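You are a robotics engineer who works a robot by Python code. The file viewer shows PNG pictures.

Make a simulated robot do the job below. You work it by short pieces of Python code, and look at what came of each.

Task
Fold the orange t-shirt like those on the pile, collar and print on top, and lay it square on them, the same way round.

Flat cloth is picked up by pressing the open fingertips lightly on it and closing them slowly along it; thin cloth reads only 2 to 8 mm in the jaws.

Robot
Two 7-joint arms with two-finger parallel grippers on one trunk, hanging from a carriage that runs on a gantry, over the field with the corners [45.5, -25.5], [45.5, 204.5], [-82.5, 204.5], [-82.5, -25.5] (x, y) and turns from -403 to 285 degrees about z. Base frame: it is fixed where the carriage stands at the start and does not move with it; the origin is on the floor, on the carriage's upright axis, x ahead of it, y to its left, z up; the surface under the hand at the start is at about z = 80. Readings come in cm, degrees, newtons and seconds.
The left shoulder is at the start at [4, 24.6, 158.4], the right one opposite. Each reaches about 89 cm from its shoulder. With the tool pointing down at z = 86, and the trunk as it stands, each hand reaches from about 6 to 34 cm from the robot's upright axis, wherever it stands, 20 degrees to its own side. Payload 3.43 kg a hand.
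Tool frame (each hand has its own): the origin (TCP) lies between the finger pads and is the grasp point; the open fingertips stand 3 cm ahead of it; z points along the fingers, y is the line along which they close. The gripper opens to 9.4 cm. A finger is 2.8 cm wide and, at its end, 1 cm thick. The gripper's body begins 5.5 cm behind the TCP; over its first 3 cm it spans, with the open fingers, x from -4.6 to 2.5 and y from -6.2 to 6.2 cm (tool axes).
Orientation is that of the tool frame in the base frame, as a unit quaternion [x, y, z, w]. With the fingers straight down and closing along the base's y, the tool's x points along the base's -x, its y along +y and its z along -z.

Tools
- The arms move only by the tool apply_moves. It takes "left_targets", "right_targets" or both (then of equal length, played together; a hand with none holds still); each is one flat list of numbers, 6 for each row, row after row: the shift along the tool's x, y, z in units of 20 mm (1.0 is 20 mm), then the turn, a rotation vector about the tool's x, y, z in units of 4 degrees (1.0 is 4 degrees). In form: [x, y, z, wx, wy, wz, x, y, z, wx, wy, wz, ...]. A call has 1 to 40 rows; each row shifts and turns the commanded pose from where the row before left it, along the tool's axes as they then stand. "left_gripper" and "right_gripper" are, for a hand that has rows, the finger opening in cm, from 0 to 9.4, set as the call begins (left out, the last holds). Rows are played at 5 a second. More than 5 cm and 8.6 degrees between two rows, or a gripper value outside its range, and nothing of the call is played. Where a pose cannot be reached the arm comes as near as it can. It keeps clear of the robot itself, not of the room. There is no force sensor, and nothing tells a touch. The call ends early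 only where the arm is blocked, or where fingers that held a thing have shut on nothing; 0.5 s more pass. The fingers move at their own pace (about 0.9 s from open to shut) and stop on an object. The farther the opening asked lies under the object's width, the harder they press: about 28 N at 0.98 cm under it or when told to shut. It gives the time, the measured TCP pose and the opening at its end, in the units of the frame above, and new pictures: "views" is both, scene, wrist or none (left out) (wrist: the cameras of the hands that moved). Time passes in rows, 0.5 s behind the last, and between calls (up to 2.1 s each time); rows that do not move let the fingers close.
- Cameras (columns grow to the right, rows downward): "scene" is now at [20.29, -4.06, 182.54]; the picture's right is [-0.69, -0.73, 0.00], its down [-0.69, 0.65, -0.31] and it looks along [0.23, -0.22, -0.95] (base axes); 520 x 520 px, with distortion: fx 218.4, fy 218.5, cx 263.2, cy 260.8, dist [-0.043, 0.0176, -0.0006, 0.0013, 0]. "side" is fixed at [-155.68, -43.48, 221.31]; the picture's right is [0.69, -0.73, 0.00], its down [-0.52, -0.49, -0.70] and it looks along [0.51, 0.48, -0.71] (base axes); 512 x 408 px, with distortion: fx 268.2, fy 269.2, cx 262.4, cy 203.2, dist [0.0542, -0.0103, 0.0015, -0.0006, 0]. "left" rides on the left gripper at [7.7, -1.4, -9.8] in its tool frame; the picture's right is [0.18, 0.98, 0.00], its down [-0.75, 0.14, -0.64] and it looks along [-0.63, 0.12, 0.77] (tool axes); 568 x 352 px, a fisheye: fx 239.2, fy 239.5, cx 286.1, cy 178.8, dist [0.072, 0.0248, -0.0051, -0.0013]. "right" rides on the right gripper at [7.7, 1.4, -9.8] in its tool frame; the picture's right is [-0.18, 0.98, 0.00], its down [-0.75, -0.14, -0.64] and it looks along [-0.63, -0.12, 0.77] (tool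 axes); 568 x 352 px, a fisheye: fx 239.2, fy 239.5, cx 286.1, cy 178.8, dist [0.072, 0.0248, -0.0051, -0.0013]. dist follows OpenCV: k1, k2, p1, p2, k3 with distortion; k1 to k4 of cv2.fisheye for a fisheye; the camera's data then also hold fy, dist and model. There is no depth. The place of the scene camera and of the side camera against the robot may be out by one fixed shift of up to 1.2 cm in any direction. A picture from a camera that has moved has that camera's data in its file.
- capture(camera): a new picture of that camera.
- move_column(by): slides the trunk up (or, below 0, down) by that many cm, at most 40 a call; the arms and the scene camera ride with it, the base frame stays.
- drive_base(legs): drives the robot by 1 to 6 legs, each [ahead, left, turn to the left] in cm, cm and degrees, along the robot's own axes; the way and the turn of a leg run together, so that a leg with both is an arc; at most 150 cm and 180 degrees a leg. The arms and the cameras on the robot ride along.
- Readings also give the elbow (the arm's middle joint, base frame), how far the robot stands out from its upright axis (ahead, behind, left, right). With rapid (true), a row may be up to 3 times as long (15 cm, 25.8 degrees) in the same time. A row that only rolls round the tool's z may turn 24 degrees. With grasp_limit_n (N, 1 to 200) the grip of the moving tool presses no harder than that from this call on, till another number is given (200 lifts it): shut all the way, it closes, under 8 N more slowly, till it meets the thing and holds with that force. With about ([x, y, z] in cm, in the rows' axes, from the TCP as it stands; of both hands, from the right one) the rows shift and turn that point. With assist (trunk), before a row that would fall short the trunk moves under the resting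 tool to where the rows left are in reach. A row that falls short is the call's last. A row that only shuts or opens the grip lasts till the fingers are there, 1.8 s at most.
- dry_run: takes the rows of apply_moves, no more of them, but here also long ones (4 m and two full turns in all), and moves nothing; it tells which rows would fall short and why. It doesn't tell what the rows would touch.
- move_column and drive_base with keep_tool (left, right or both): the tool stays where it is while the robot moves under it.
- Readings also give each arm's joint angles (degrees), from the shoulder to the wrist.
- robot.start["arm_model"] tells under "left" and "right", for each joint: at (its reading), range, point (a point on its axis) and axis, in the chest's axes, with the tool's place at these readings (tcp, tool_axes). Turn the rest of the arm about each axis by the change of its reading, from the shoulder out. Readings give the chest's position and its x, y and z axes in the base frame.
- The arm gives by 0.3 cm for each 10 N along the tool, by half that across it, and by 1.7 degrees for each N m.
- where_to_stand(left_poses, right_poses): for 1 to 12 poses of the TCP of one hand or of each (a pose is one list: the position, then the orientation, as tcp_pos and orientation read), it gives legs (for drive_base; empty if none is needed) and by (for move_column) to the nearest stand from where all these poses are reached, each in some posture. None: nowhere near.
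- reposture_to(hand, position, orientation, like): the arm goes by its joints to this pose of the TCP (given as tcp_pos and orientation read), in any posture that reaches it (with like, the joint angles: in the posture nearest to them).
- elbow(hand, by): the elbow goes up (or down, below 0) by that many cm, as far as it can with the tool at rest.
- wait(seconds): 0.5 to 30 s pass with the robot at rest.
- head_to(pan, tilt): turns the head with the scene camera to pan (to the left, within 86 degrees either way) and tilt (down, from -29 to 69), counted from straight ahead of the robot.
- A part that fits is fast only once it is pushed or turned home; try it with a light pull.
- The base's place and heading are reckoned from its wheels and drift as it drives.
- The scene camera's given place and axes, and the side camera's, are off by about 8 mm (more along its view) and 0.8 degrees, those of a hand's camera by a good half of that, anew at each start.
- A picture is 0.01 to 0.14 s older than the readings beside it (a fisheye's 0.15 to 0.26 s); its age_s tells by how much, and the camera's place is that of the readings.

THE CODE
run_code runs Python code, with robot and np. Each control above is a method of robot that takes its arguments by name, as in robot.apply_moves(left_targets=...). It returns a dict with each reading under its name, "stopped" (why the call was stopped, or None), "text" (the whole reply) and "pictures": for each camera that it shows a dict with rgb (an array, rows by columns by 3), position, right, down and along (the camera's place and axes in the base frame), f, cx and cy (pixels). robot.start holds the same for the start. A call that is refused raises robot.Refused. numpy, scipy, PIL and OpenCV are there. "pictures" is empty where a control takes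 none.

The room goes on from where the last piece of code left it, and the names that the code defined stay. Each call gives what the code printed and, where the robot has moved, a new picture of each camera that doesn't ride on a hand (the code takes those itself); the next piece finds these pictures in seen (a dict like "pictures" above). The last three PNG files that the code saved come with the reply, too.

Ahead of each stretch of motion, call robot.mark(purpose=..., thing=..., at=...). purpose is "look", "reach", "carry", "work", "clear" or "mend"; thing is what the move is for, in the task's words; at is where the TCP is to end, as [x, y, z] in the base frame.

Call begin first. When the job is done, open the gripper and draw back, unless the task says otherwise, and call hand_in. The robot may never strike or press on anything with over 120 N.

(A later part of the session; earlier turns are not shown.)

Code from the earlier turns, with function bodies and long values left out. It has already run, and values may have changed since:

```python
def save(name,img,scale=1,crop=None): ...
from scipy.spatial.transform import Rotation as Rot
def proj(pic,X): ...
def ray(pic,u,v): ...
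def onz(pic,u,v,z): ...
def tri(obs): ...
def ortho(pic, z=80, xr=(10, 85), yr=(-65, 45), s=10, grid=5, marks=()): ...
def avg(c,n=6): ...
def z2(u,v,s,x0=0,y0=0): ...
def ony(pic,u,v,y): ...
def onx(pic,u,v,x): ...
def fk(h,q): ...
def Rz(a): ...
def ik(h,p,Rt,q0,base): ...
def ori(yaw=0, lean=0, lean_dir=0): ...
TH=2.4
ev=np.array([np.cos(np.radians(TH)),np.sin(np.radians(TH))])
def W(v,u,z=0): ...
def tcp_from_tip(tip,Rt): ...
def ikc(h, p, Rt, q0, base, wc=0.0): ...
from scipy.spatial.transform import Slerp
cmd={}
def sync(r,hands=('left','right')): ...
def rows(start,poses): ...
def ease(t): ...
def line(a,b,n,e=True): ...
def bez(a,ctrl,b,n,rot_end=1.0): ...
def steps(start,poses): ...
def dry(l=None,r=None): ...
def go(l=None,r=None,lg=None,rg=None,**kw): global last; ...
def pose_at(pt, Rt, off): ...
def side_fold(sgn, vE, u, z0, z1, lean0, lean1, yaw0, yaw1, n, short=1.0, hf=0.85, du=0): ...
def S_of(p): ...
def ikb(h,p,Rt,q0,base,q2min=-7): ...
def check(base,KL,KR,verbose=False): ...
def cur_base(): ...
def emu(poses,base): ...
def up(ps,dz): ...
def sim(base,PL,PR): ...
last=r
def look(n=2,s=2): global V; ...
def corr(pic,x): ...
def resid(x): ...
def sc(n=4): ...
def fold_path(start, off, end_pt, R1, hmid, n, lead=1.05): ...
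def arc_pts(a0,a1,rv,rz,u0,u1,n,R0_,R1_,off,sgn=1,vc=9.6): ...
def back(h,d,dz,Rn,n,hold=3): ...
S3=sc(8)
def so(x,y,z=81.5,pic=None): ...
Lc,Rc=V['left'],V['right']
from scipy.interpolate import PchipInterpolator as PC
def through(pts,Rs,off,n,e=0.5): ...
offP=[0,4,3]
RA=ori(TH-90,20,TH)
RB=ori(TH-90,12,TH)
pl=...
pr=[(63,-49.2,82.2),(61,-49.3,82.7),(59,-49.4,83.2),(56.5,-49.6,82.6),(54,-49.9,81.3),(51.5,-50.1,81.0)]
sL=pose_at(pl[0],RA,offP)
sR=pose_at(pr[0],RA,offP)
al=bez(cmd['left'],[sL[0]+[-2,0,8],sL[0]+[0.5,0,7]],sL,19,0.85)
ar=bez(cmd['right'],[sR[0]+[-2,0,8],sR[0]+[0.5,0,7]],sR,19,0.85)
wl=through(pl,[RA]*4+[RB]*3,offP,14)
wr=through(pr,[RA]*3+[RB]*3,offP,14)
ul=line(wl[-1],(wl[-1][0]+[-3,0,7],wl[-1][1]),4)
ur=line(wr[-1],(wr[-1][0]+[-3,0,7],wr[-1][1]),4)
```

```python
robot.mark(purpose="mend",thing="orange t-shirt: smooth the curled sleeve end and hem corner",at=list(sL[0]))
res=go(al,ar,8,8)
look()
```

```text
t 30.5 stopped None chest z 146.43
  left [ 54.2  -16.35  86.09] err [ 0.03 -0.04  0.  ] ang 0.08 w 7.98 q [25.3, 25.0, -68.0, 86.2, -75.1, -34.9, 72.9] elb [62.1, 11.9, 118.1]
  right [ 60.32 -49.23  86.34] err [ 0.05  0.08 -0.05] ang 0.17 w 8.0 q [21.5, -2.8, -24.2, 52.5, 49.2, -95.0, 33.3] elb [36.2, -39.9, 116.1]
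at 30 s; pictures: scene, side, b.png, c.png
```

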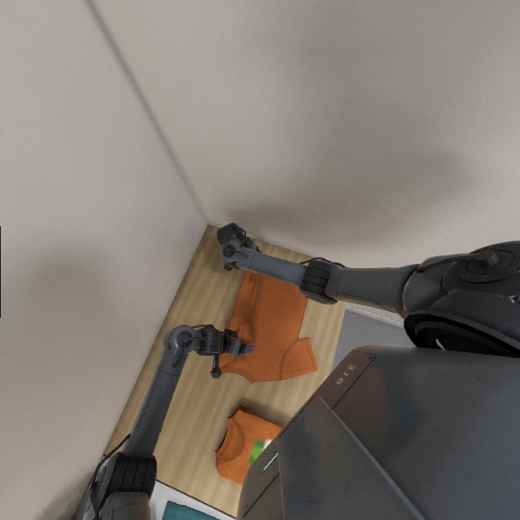

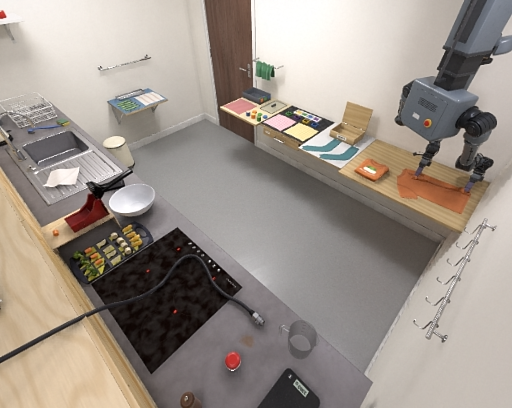

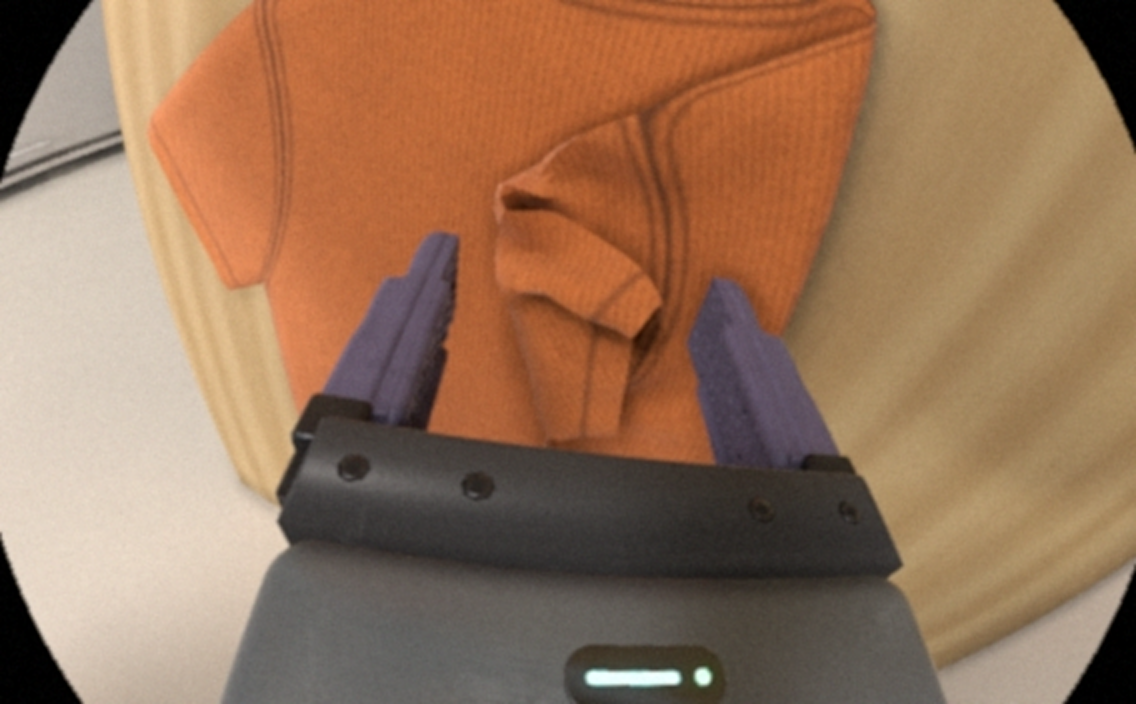

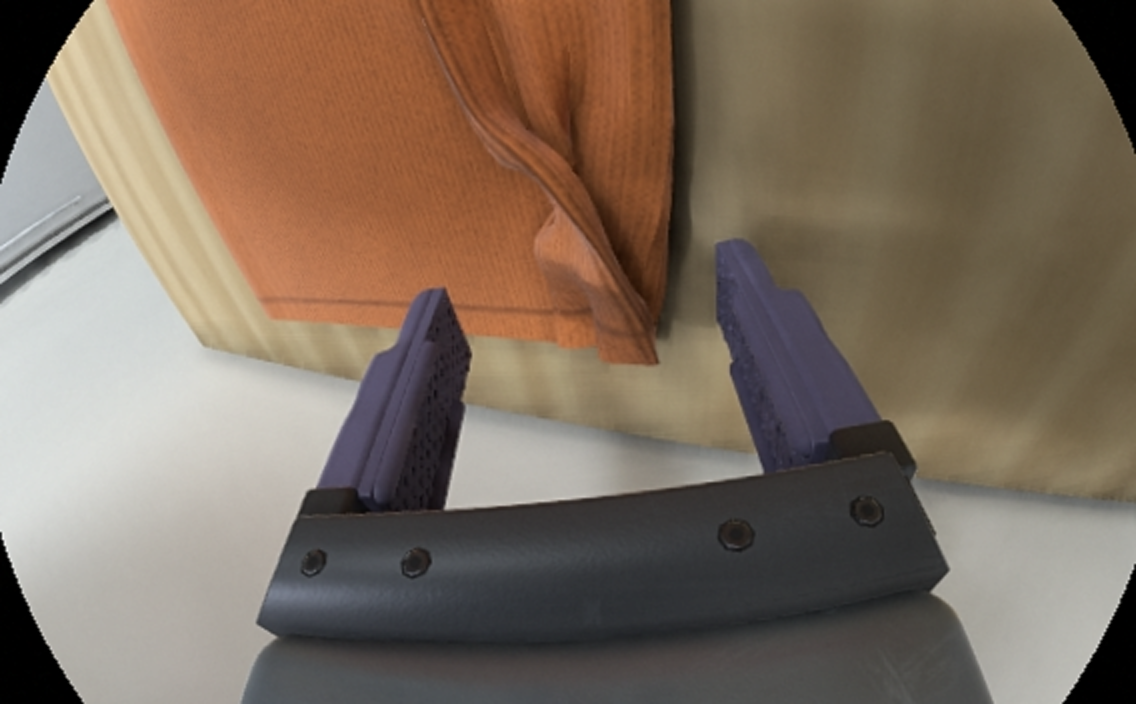

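```python
robot.mark(purpose="mend",thing="orange t-shirt: smooth the curled sleeve end and hem corner",at=list(wl[-1][0]))
res=go(wl[:7],wr[:7])
look()
```

```text
t 32.4 stopped None chest z 146.38
  left [ 46.34 -17.09  87.57] err [ 0.04 -0.02 -0.01] ang 0.37 w 7.98 q [25.9, 23.3, -79.5, 96.3, -71.9, -41.4, 86.8] elb [61.6, 11.0, 117.6]
  right [ 54.07 -49.64  86.73] err [0.08 0.03 0.03] ang 0.24 w 8.0 q [7.8, 4.4, -24.5, 74.4, 55.5, -96.6, 27.5] elb [27.4, -40.2, 113.2]
at 33 s; pictures: scene, side, b.png, c.png
```

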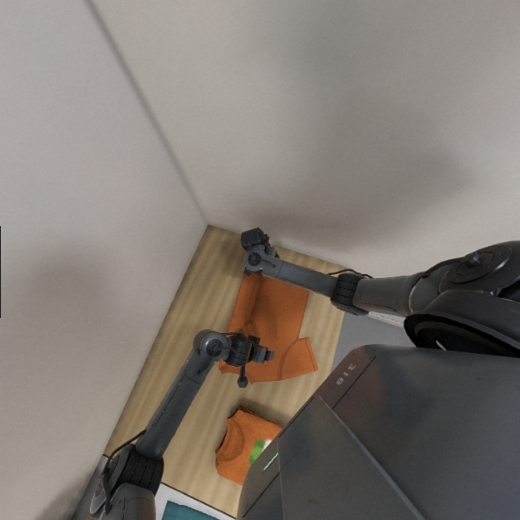

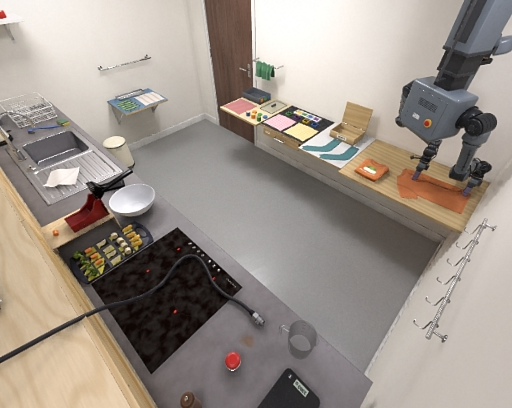

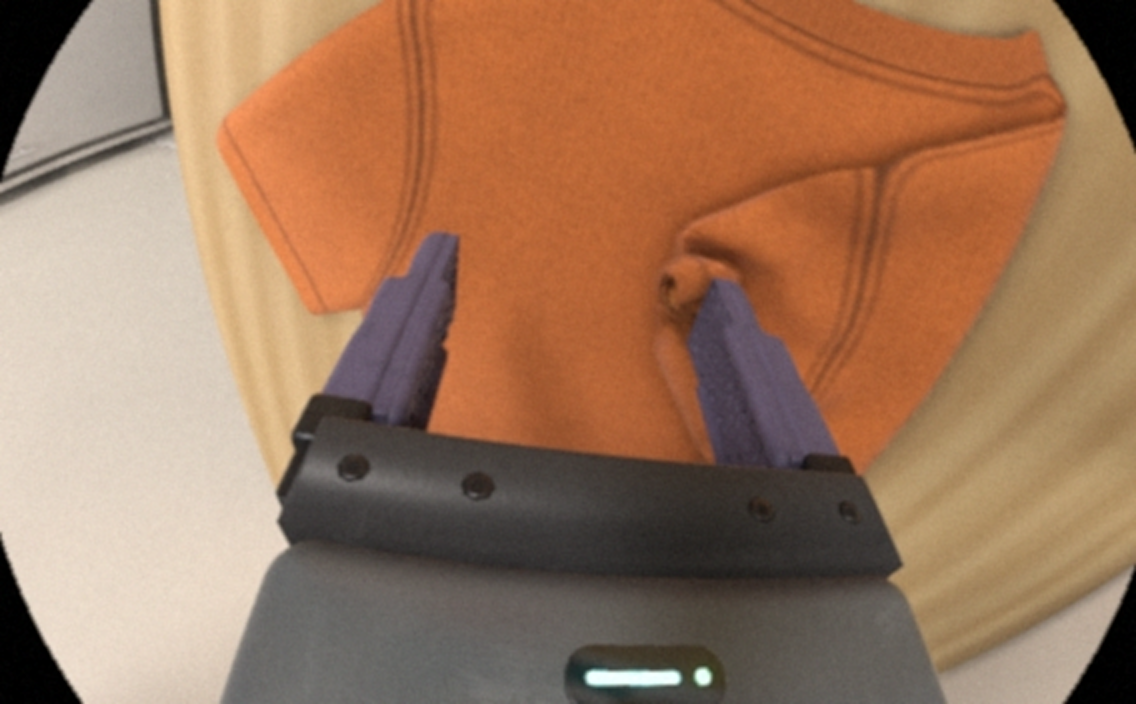

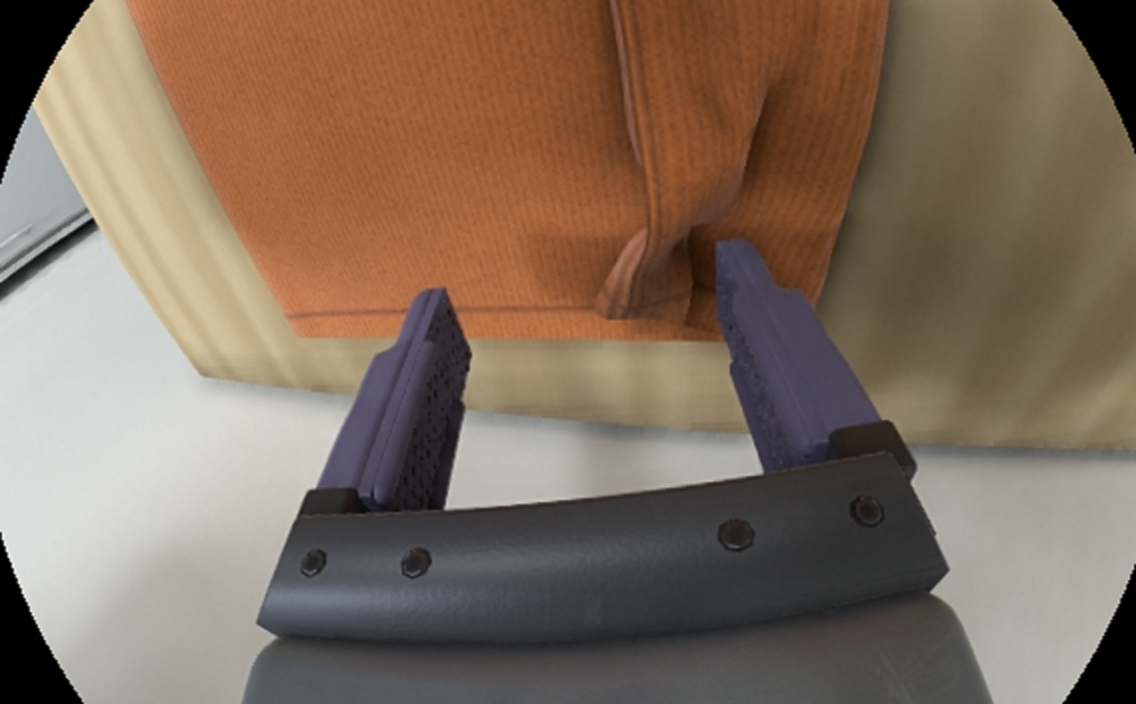

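```python
res=go(wl[7:]+ul,wr[7:]+ur)
look(3); S3=sc()
save('a.png',ortho(S3,z=81,xr=(15,70),yr=(-62,2),s=16,grid=2,marks=[W(9.4,u) for u in range(0,51,5)]))
```

```text
t 35.2 stopped None chest z 146.35
  left [ 35.19 -17.65  91.69] err [-0.02 -0.01 -0.08] ang 0.23 w 7.98 q [24.9, 12.8, -91.0, 104.6, -81.3, -54.7, 113.7] elb [58.3, 5.8, 115.7]
  right [ 45.19 -50.11  91.7 ] err [-0.02  0.13 -0.07] ang 0.28 w 8.0 q [-5.4, 19.3, -28.1, 100.3, 59.3, -106.5, 30.0] elb [16.7, -44.3, 113.8]
at 35 s; pictures: scene, side, b.png, c.png, a.png
```

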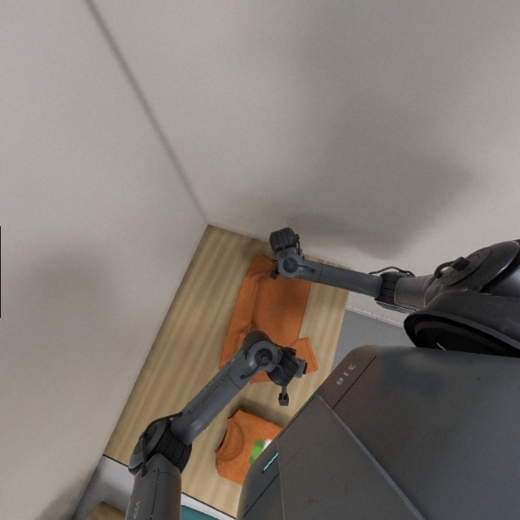

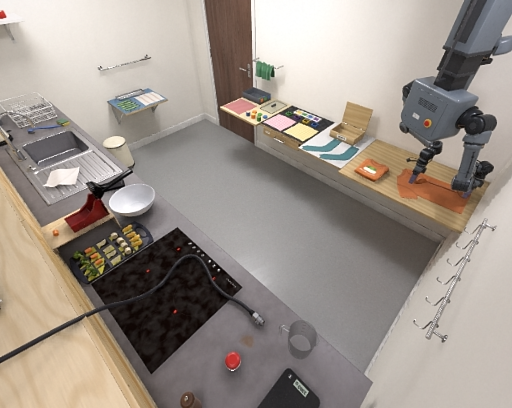

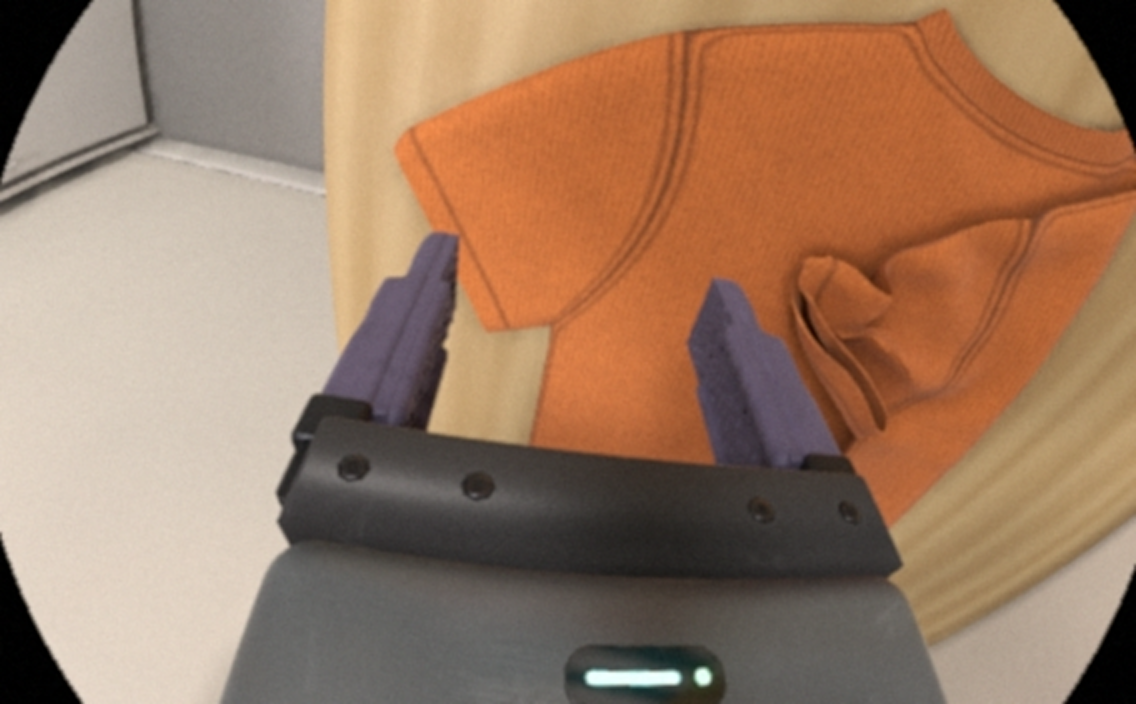

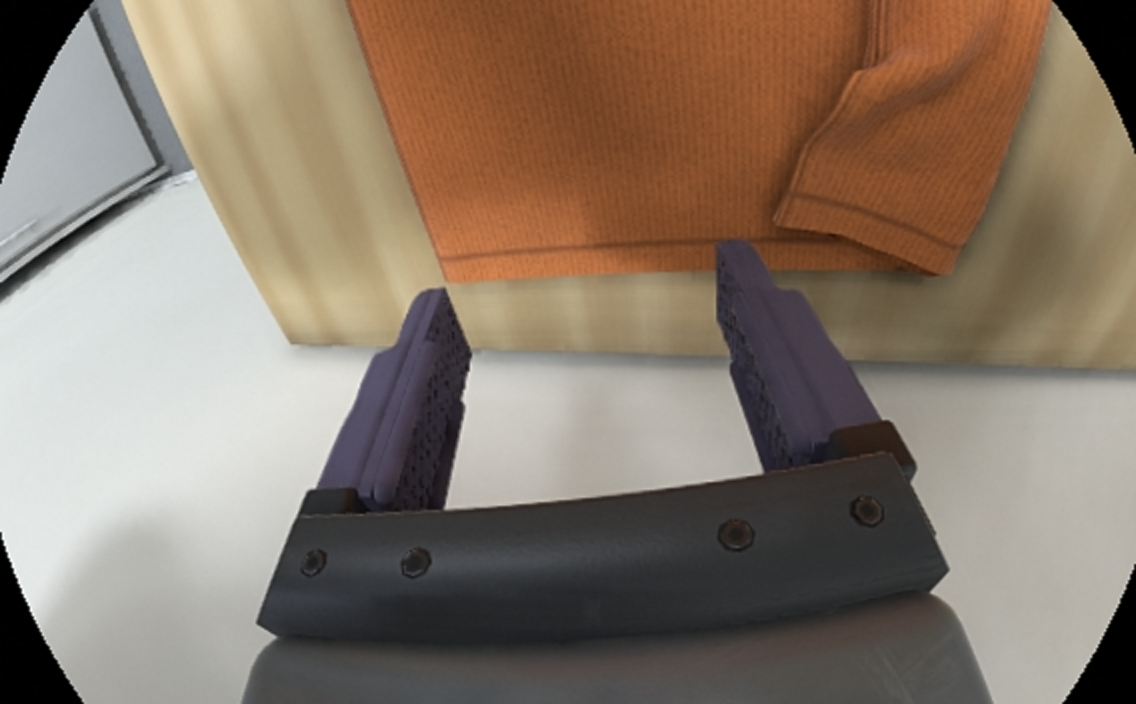

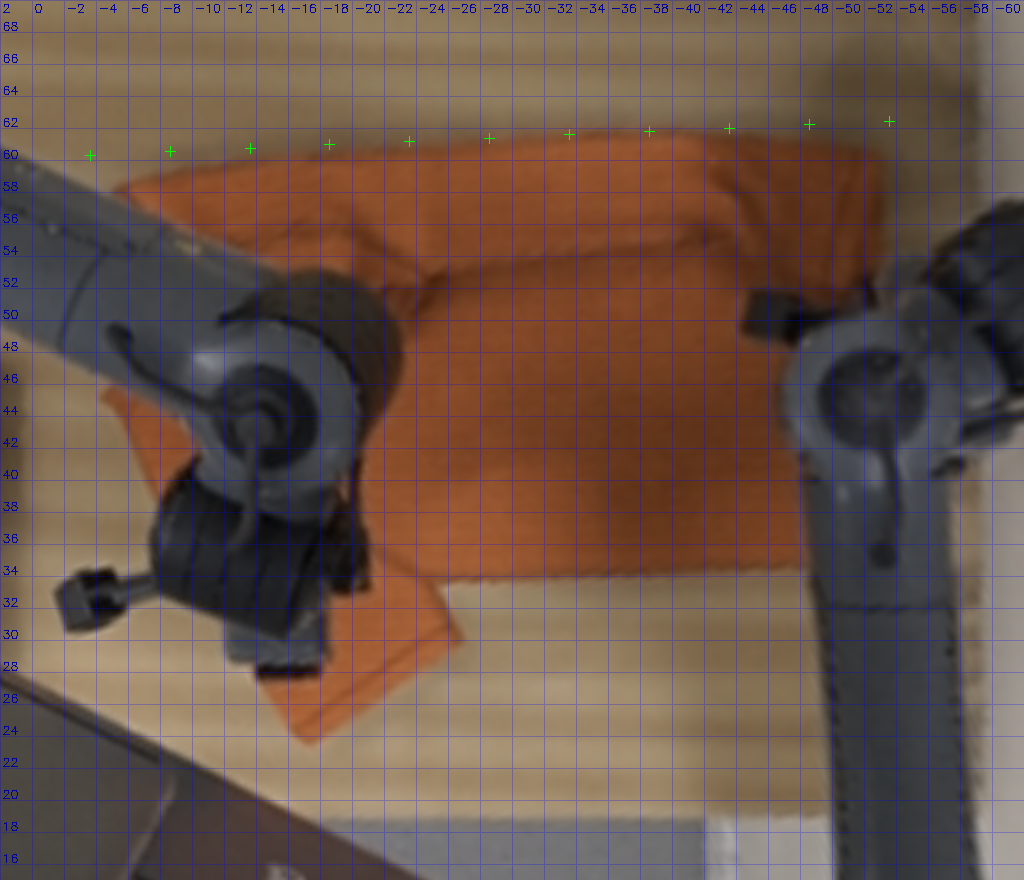

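```python
look(6)
save('a.png',V['left']['rgb'],9,(370,100,490,240))
save('b.png',ortho(V['left'],z=80.5,xr=(18,62),yr=(-34,0),s=24,grid=2))
save('c.png',ortho(V['right'],z=80.5,xr=(28,66),yr=(-60,-38),s=24,grid=2))
```

```text
at 35 s; pictures: a.png, b.png, c.png
```

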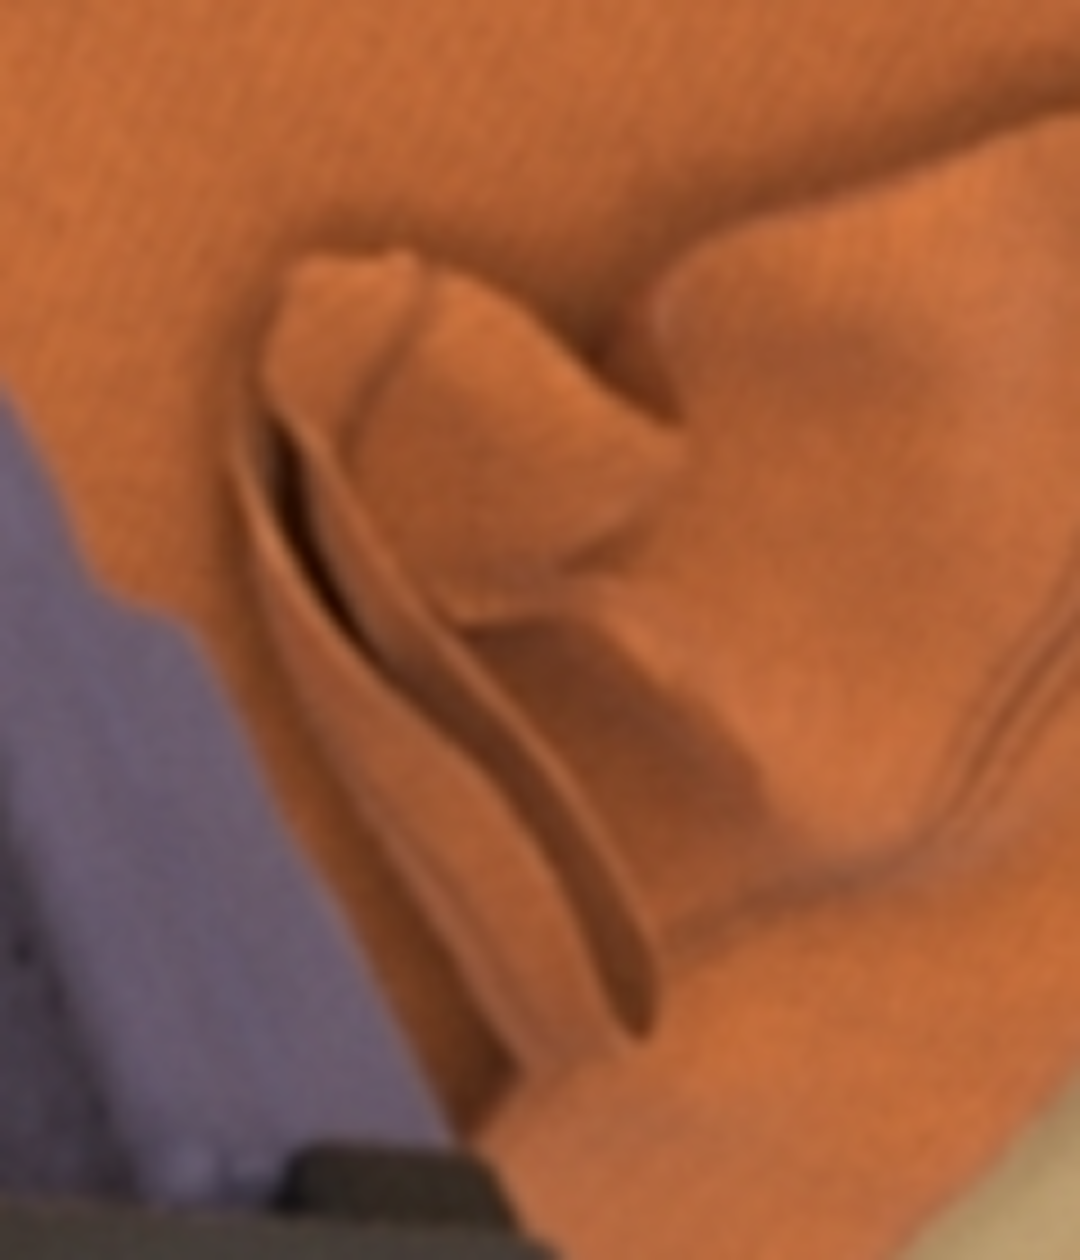

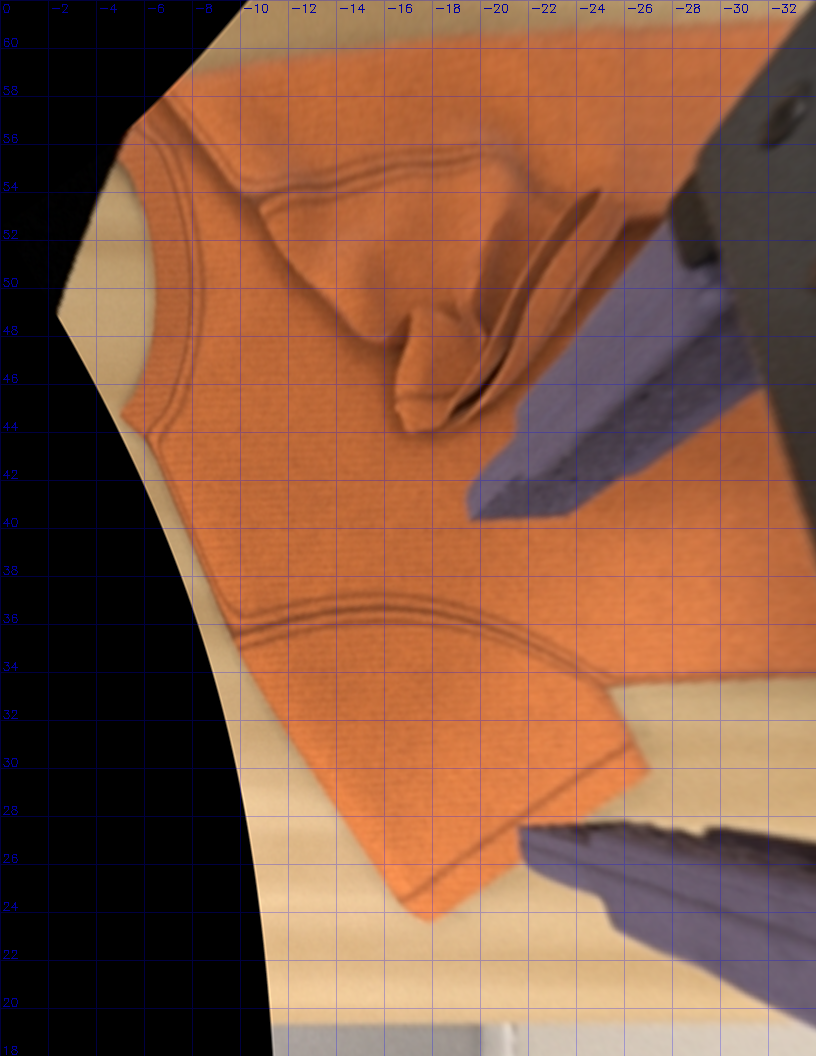

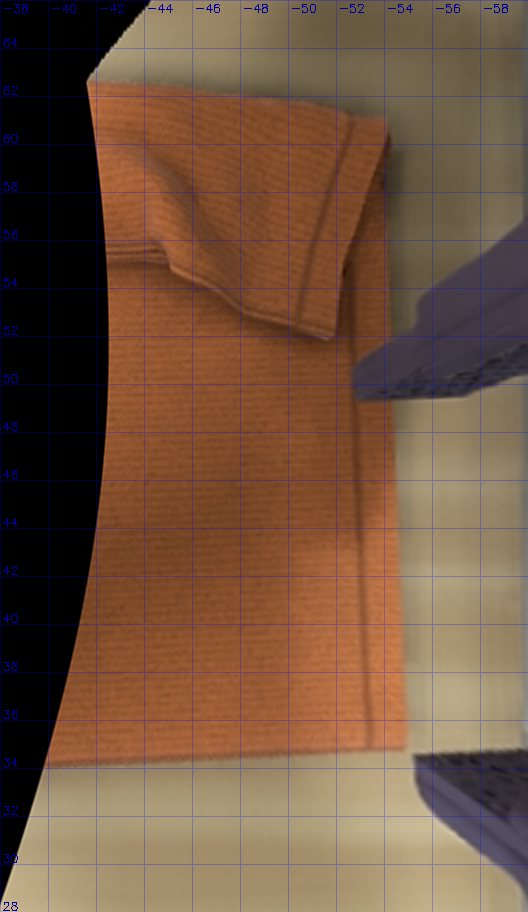

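```python
RC=ori(-45,15,45)
pc=[(52.2,-18.9,82.1),(50,-21.1,82.2),(47.6,-23.4,81.3),(44.6,-26,81.0)]
s2=pose_at(pc[0],RC,offP)
a2=bez(cmd['left'],[s2[0]+[-3,0,6],s2[0]+[0,0,5]],s2,10,0.85)
w2=through(pc,[RC]*4,offP,8)
# near grasps
ax=np.array([0.82,0.57]); cp=np.array([25.8,-20.8])
WL,WR=4.2,3.8
nL=pose_at(np.r_[cp+(0.7+WL/2)*ax,80.05],ori(-55),[0,0,3]); nR=pose_at(W(-18.3+0.5+WR/2,47.6,80.05),ori(TH-90),[0,0,3])
cL=(nL[0]+np.r_[ax*(WL/2-.3),0],nL[1]); cR=(nR[0]+np.r_[ev*(WR/2-.3),0],nR[1])
print(S_of(cL[0]),S_of(cR[0]))
tl=fold_path(cL,[0,0,3],W(0.5,12.8,83.0),ori(-118),10,18); tr=fold_path(cR,[0,0,3],W(-6.5,47.6,82.4),ori(TH-90),3.8,18)
print(dry(a2+w2))
print(dry([up(nL,6),nL,cL]+tl,[up(nR,6),nR,cR]+tr))
def sim2(base,h,K,q=None):
    q=np.array(last[h+'_joint angles']) if q is None else q
    for p,Q in K:
        q,e,pts=ikb(h,p,Q,q,base,-9); print(h,p.round(),round(e,1),q.round(),pts[3].round())
sim2(cur_base(),'right',line(cmd['right'],up(nR,6),3)+[nR]+tr[::4])
sim2(cur_base(),'left',[s2,w2[-1]]+line(w2[-1],up(nL,6),3)+[nL]+tl[1::4])
```

```text
(np.float64(-21.95296088042599), np.float64(13.270345759718785)) (np.float64(-14.299999999999999), np.float64(47.6))
every row is in reach
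every row is in reach
right [ 43. -51.  91.] 0.0 [ -12.   16.  -20.  104.   61. -100.   22.] [ 14. -41. 114.]
right [ 39. -52.  90.] 0.0 [-20.   3.  -4. 107.  58. -90.   8.] [ 13. -33. 113.]
right [ 37. -52.  89.] 0.1 [-24.  -9.  12. 111.  34. -84.  13.] [ 14. -27. 115.]
right [ 37. -52.  83.] 0.0 [-23.  -9.  19. 100.   2. -75.  38.] [ 14. -27. 114.]
right [ 39. -52.  83.] 0.0 [-22.  -8.  16. 100.   4. -76.  40.] [ 14. -28. 114.]
right [ 40. -52.  85.] 0.0 [-22.  -7.  14. 102.   5. -79.  41.] [ 14. -28. 114.]
right [ 43. -52.  87.] 0.0 [-20.  -4.  10. 103.   7. -83.  44.] [ 15. -30. 114.]
right [ 45. -52.  87.] 0.0 [-16.  -3.   6. 100.   9. -84.  46.] [ 16. -32. 113.]
right [ 46. -52.  86.] 0.0 [-15.  -3.   5.  97.   9. -82.  46.] [ 17. -32. 113.]
left [ 50. -21.  86.] 0.0 [ 25.  25. -79.  95. -54. -44. 113.] [ 61.  12. 118.]
left [ 42. -28.  85.] 0.0 [ 23.  10. -83.  84. -50. -50. 113.] [ 57.   5. 115.]
left [ 38. -26.  86.] 0.0 [ 20.  10. -85.  90. -55. -59. 118.] [ 55.   6. 115.]
left [ 32. -22.  88.] 0.0 [ 12.   8. -85.  93. -63. -74. 122.] [ 51.   6. 113.]
left [ 28. -19.  89.] 0.0 [  3.   6. -84.  94. -66. -86. 121.] [ 46.   8. 112.]
left [ 28. -19.  83.] 0.0 [ 13.   5. -99.  85. -45. -73. 115.] [ 50.   5. 113.]
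left [ 30. -18.  85.] 0.0 [ 11.   9. -93.  92. -52. -77. 114.] [ 50.   8. 113.]
left [ 34. -18.  91.] 0.0 [ -5.  12. -67. 103. -68. -90.  92.] [ 44.  13. 113.]
left [ 43. -17.  93.] 0.0 [-19.   5. -37. 110. -77. -97.  45.] [ 36.  13. 113.]
left [ 50. -17.  90.] 0.0 [-11.   7. -31. 103. -83. -90.  27.] [ 42.  12. 113.]
left [ 52. -17.  86.] 0.0 [  1.  19. -49.  97. -61. -75.  19.] [ 50.  15. 114.]
at 35 s; pictures: scene, side
```

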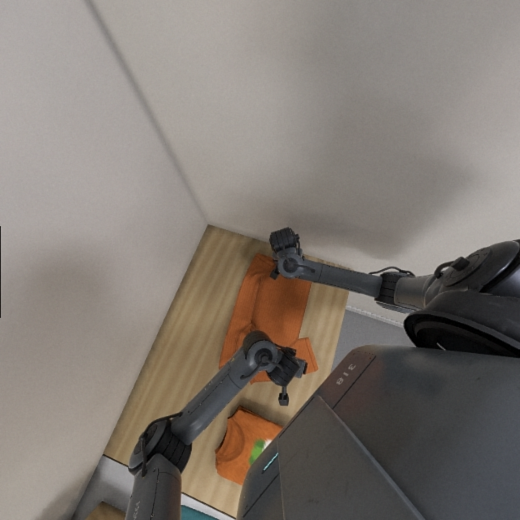

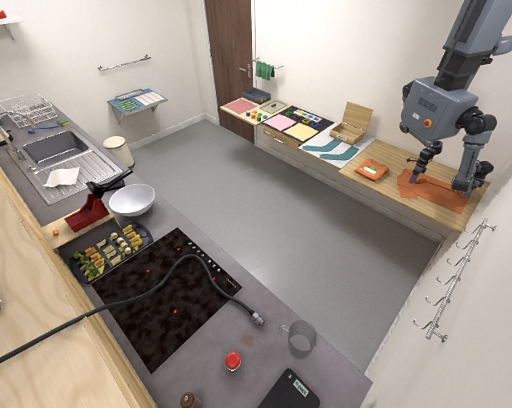

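```python
nR=pose_at(W(-18.3+0.5+WR/2,47.0,80.05),ori(TH-90),[0,0,3])
r_=line(cmd['right'],up(nR,3),10)
print(steps(cmd['left'],a2),steps(cmd['right'],r_)); d=dry(a2,r_); print(d)
if d.startswith('every'):
    robot.mark(purpose="mend",thing="orange t-shirt: smooth the standing cuff",at=list(w2[-1][0]))
    res=go(a2,r_,8,WR)
    look()
```

```text
(np.float64(2.78), np.float64(6.23)) (np.float64(1.25), np.float64(1.49))
every row is in reach
t 38.8 stopped None chest z 146.39
  left [ 49.99 -21.1   85.97] err [-0.03 -0.02 -0.06] ang 0.2 w 7.98 q [30.3, 25.4, -86.2, 95.0, -51.4, -40.9, 117.2] elb [63.6, 11.3, 118.9]
  right [ 36.91 -51.56  85.95] err [-0.12  0.06 -0.1 ] ang 0.25 w 3.84 q [-25.8, -9.1, 16.9, 106.3, 2.3, -79.1, 39.1] elb [12.8, -26.3, 114.8]
at 39 s; pictures: scene, side, b.png, c.png
```

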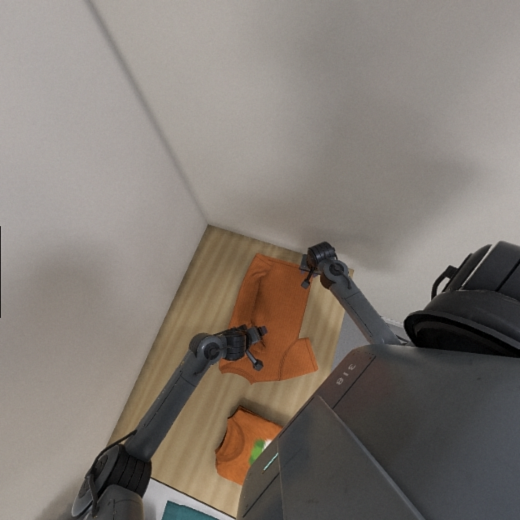

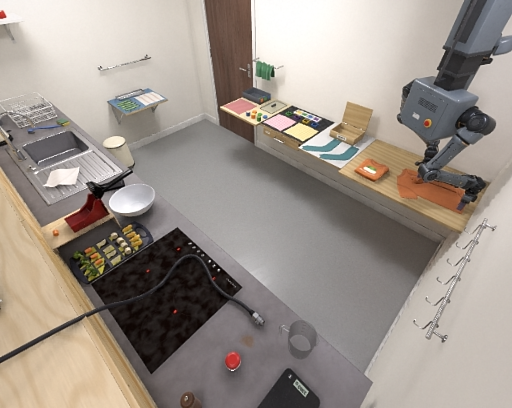

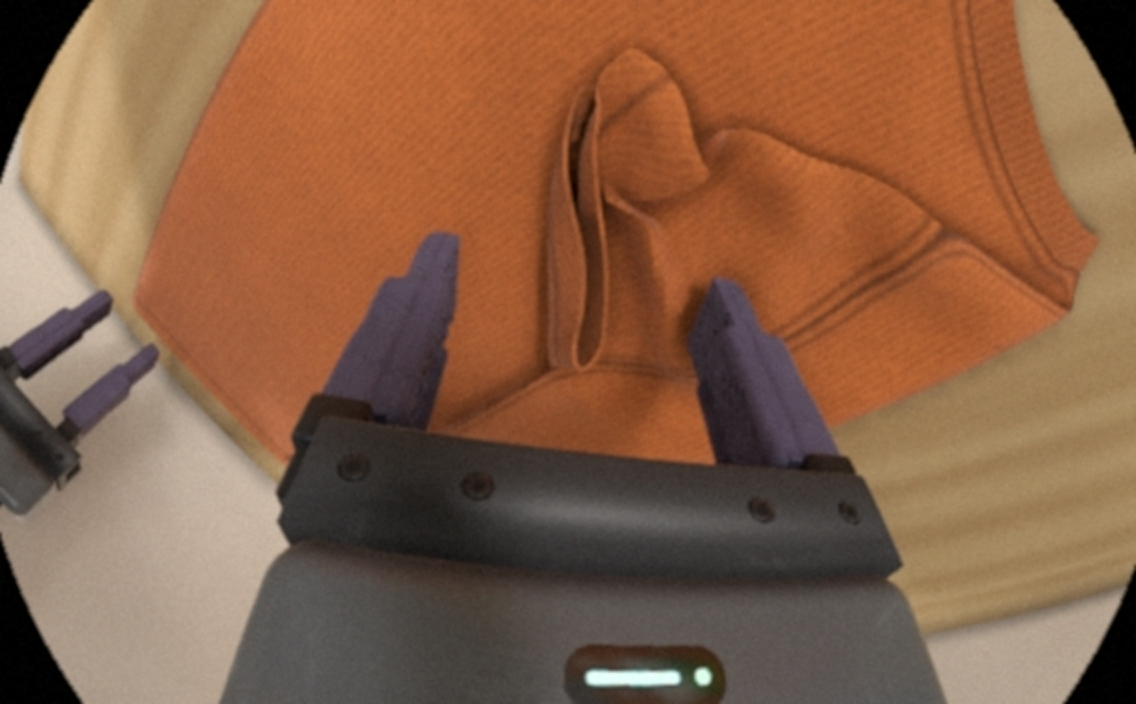

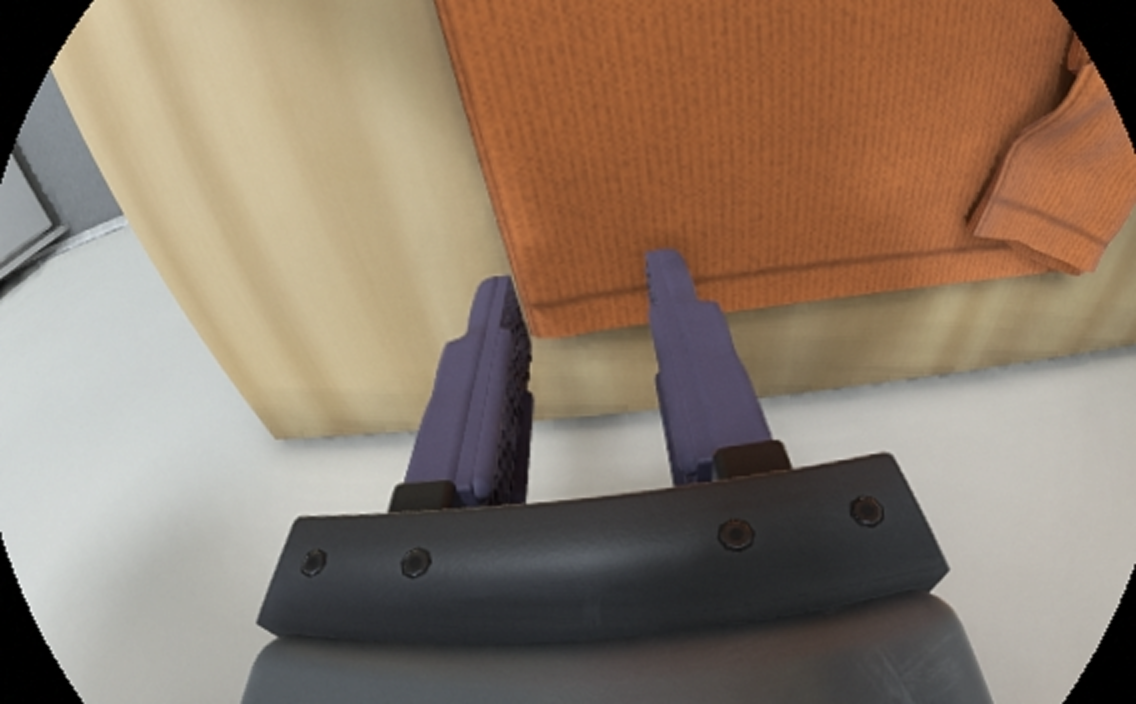

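```python
mid=(np.array([34.0,-22.5,90.0]),ori(-52,4,45))
t2=bez(w2[-1],[w2[-1][0]+[-2,-1,4]],mid,5)
print(steps(cmd['left'],w2+t2)); d=dry(w2+t2); print(d)
if d.startswith('every'):
    res=go(w2+t2)
    look(3); S3=sc()
    save('a.png',ortho(S3,z=81,xr=(15,70),yr=(-62,2),s=16,grid=2,marks=[W(9.4,u) for u in range(0,51,5)]))
```

```text
(np.float64(3.25), np.float64(3.23))
every row is in reach
t 41.9 stopped None chest z 146.39
  left [ 34.01 -22.55  89.95] err [ 0.01 -0.05 -0.05] ang 0.19 w 7.98 q [19.5, 4.1, -89.2, 94.0, -79.5, -68.9, 144.3] elb [53.6, 2.4, 114.3]
  right [ 36.97 -51.55  85.97] err [-0.06  0.07 -0.08] ang 0.2 w 3.84 q [-25.8, -9.1, 16.9, 106.4, 2.3, -79.1, 39.1] elb [12.8, -26.3, 114.8]
at 42 s; pictures: scene, side, b.png, c.png, a.png
```

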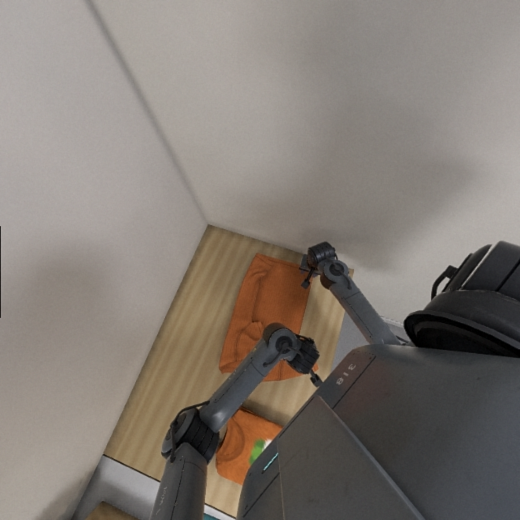

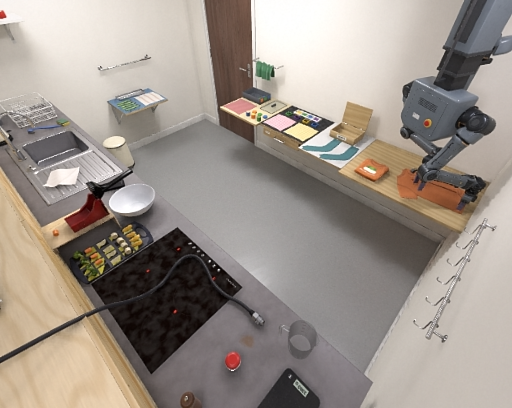

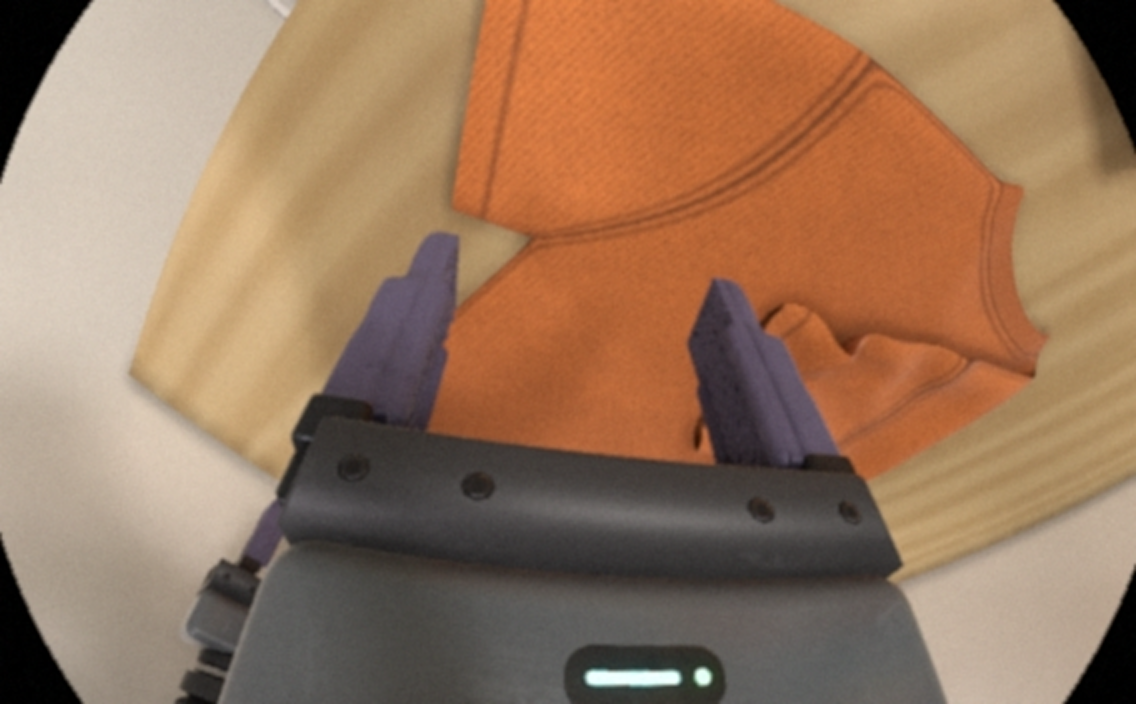

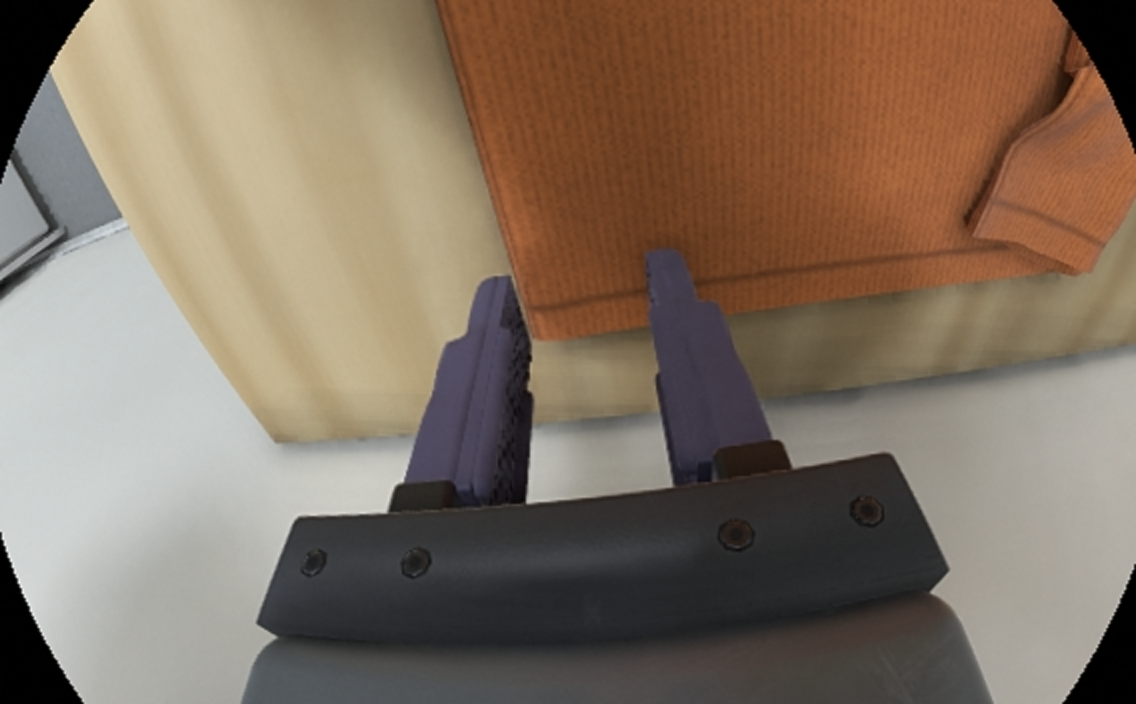

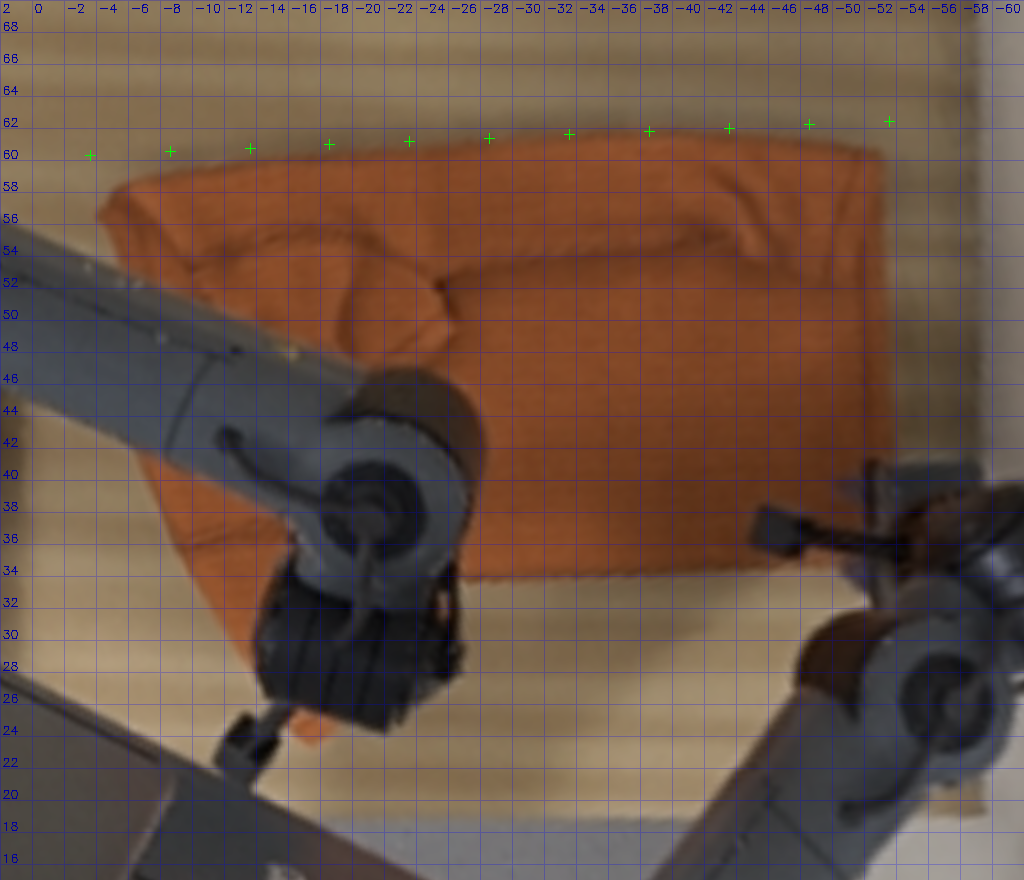

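```python
print(onz(V['left'],*z2(453,208,2),80.5),onz(V['left'],*z2(531,237,2),80.5),onz(V['left'],*z2(487,1,2),80.5),onz(V['right'],*z2(537,340,2),80.4))
l=bez(cmd['left'],[nL[0]+[0,0,5]],nL,7,0.85); r_=line(cmd['right'],nR,7)
print(steps(cmd['left'],l)); d=dry(l,r_); print(d)
if d.startswith('every'):
    robot.mark(purpose="reach",thing="orange t-shirt (near sleeve and near hem corner)",at=list(nL[0]))
    res=go(l,r_,WL,WR)
    look(2)
```

```text
[ 30.1 -26.9  80.5] [ 33.37 -25.26  80.5 ] [ 25.31 -19.82  80.5 ] [ 35.01 -55.26  80.4 ]
(np.float64(1.83), np.float64(1.05))
every row is in reach
t 43.6 stopped None chest z 146.46
  left [ 28.08 -19.31  83.23] err [-0.02 -0.11  0.18] ang 0.29 w 4.18 q [20.3, 0.1, -107.4, 83.0, -56.2, -66.6, 134.3] elb [52.1, 0.7, 114.4]
  right [ 37.01 -51.62  83.23] err [-0.02  0.    0.18] ang 0.33 w 3.84 q [-24.2, -9.1, 17.6, 100.8, 2.0, -74.8, 38.8] elb [13.6, -26.7, 114.6]
at 44 s; pictures: scene, side, b.png, c.png
```

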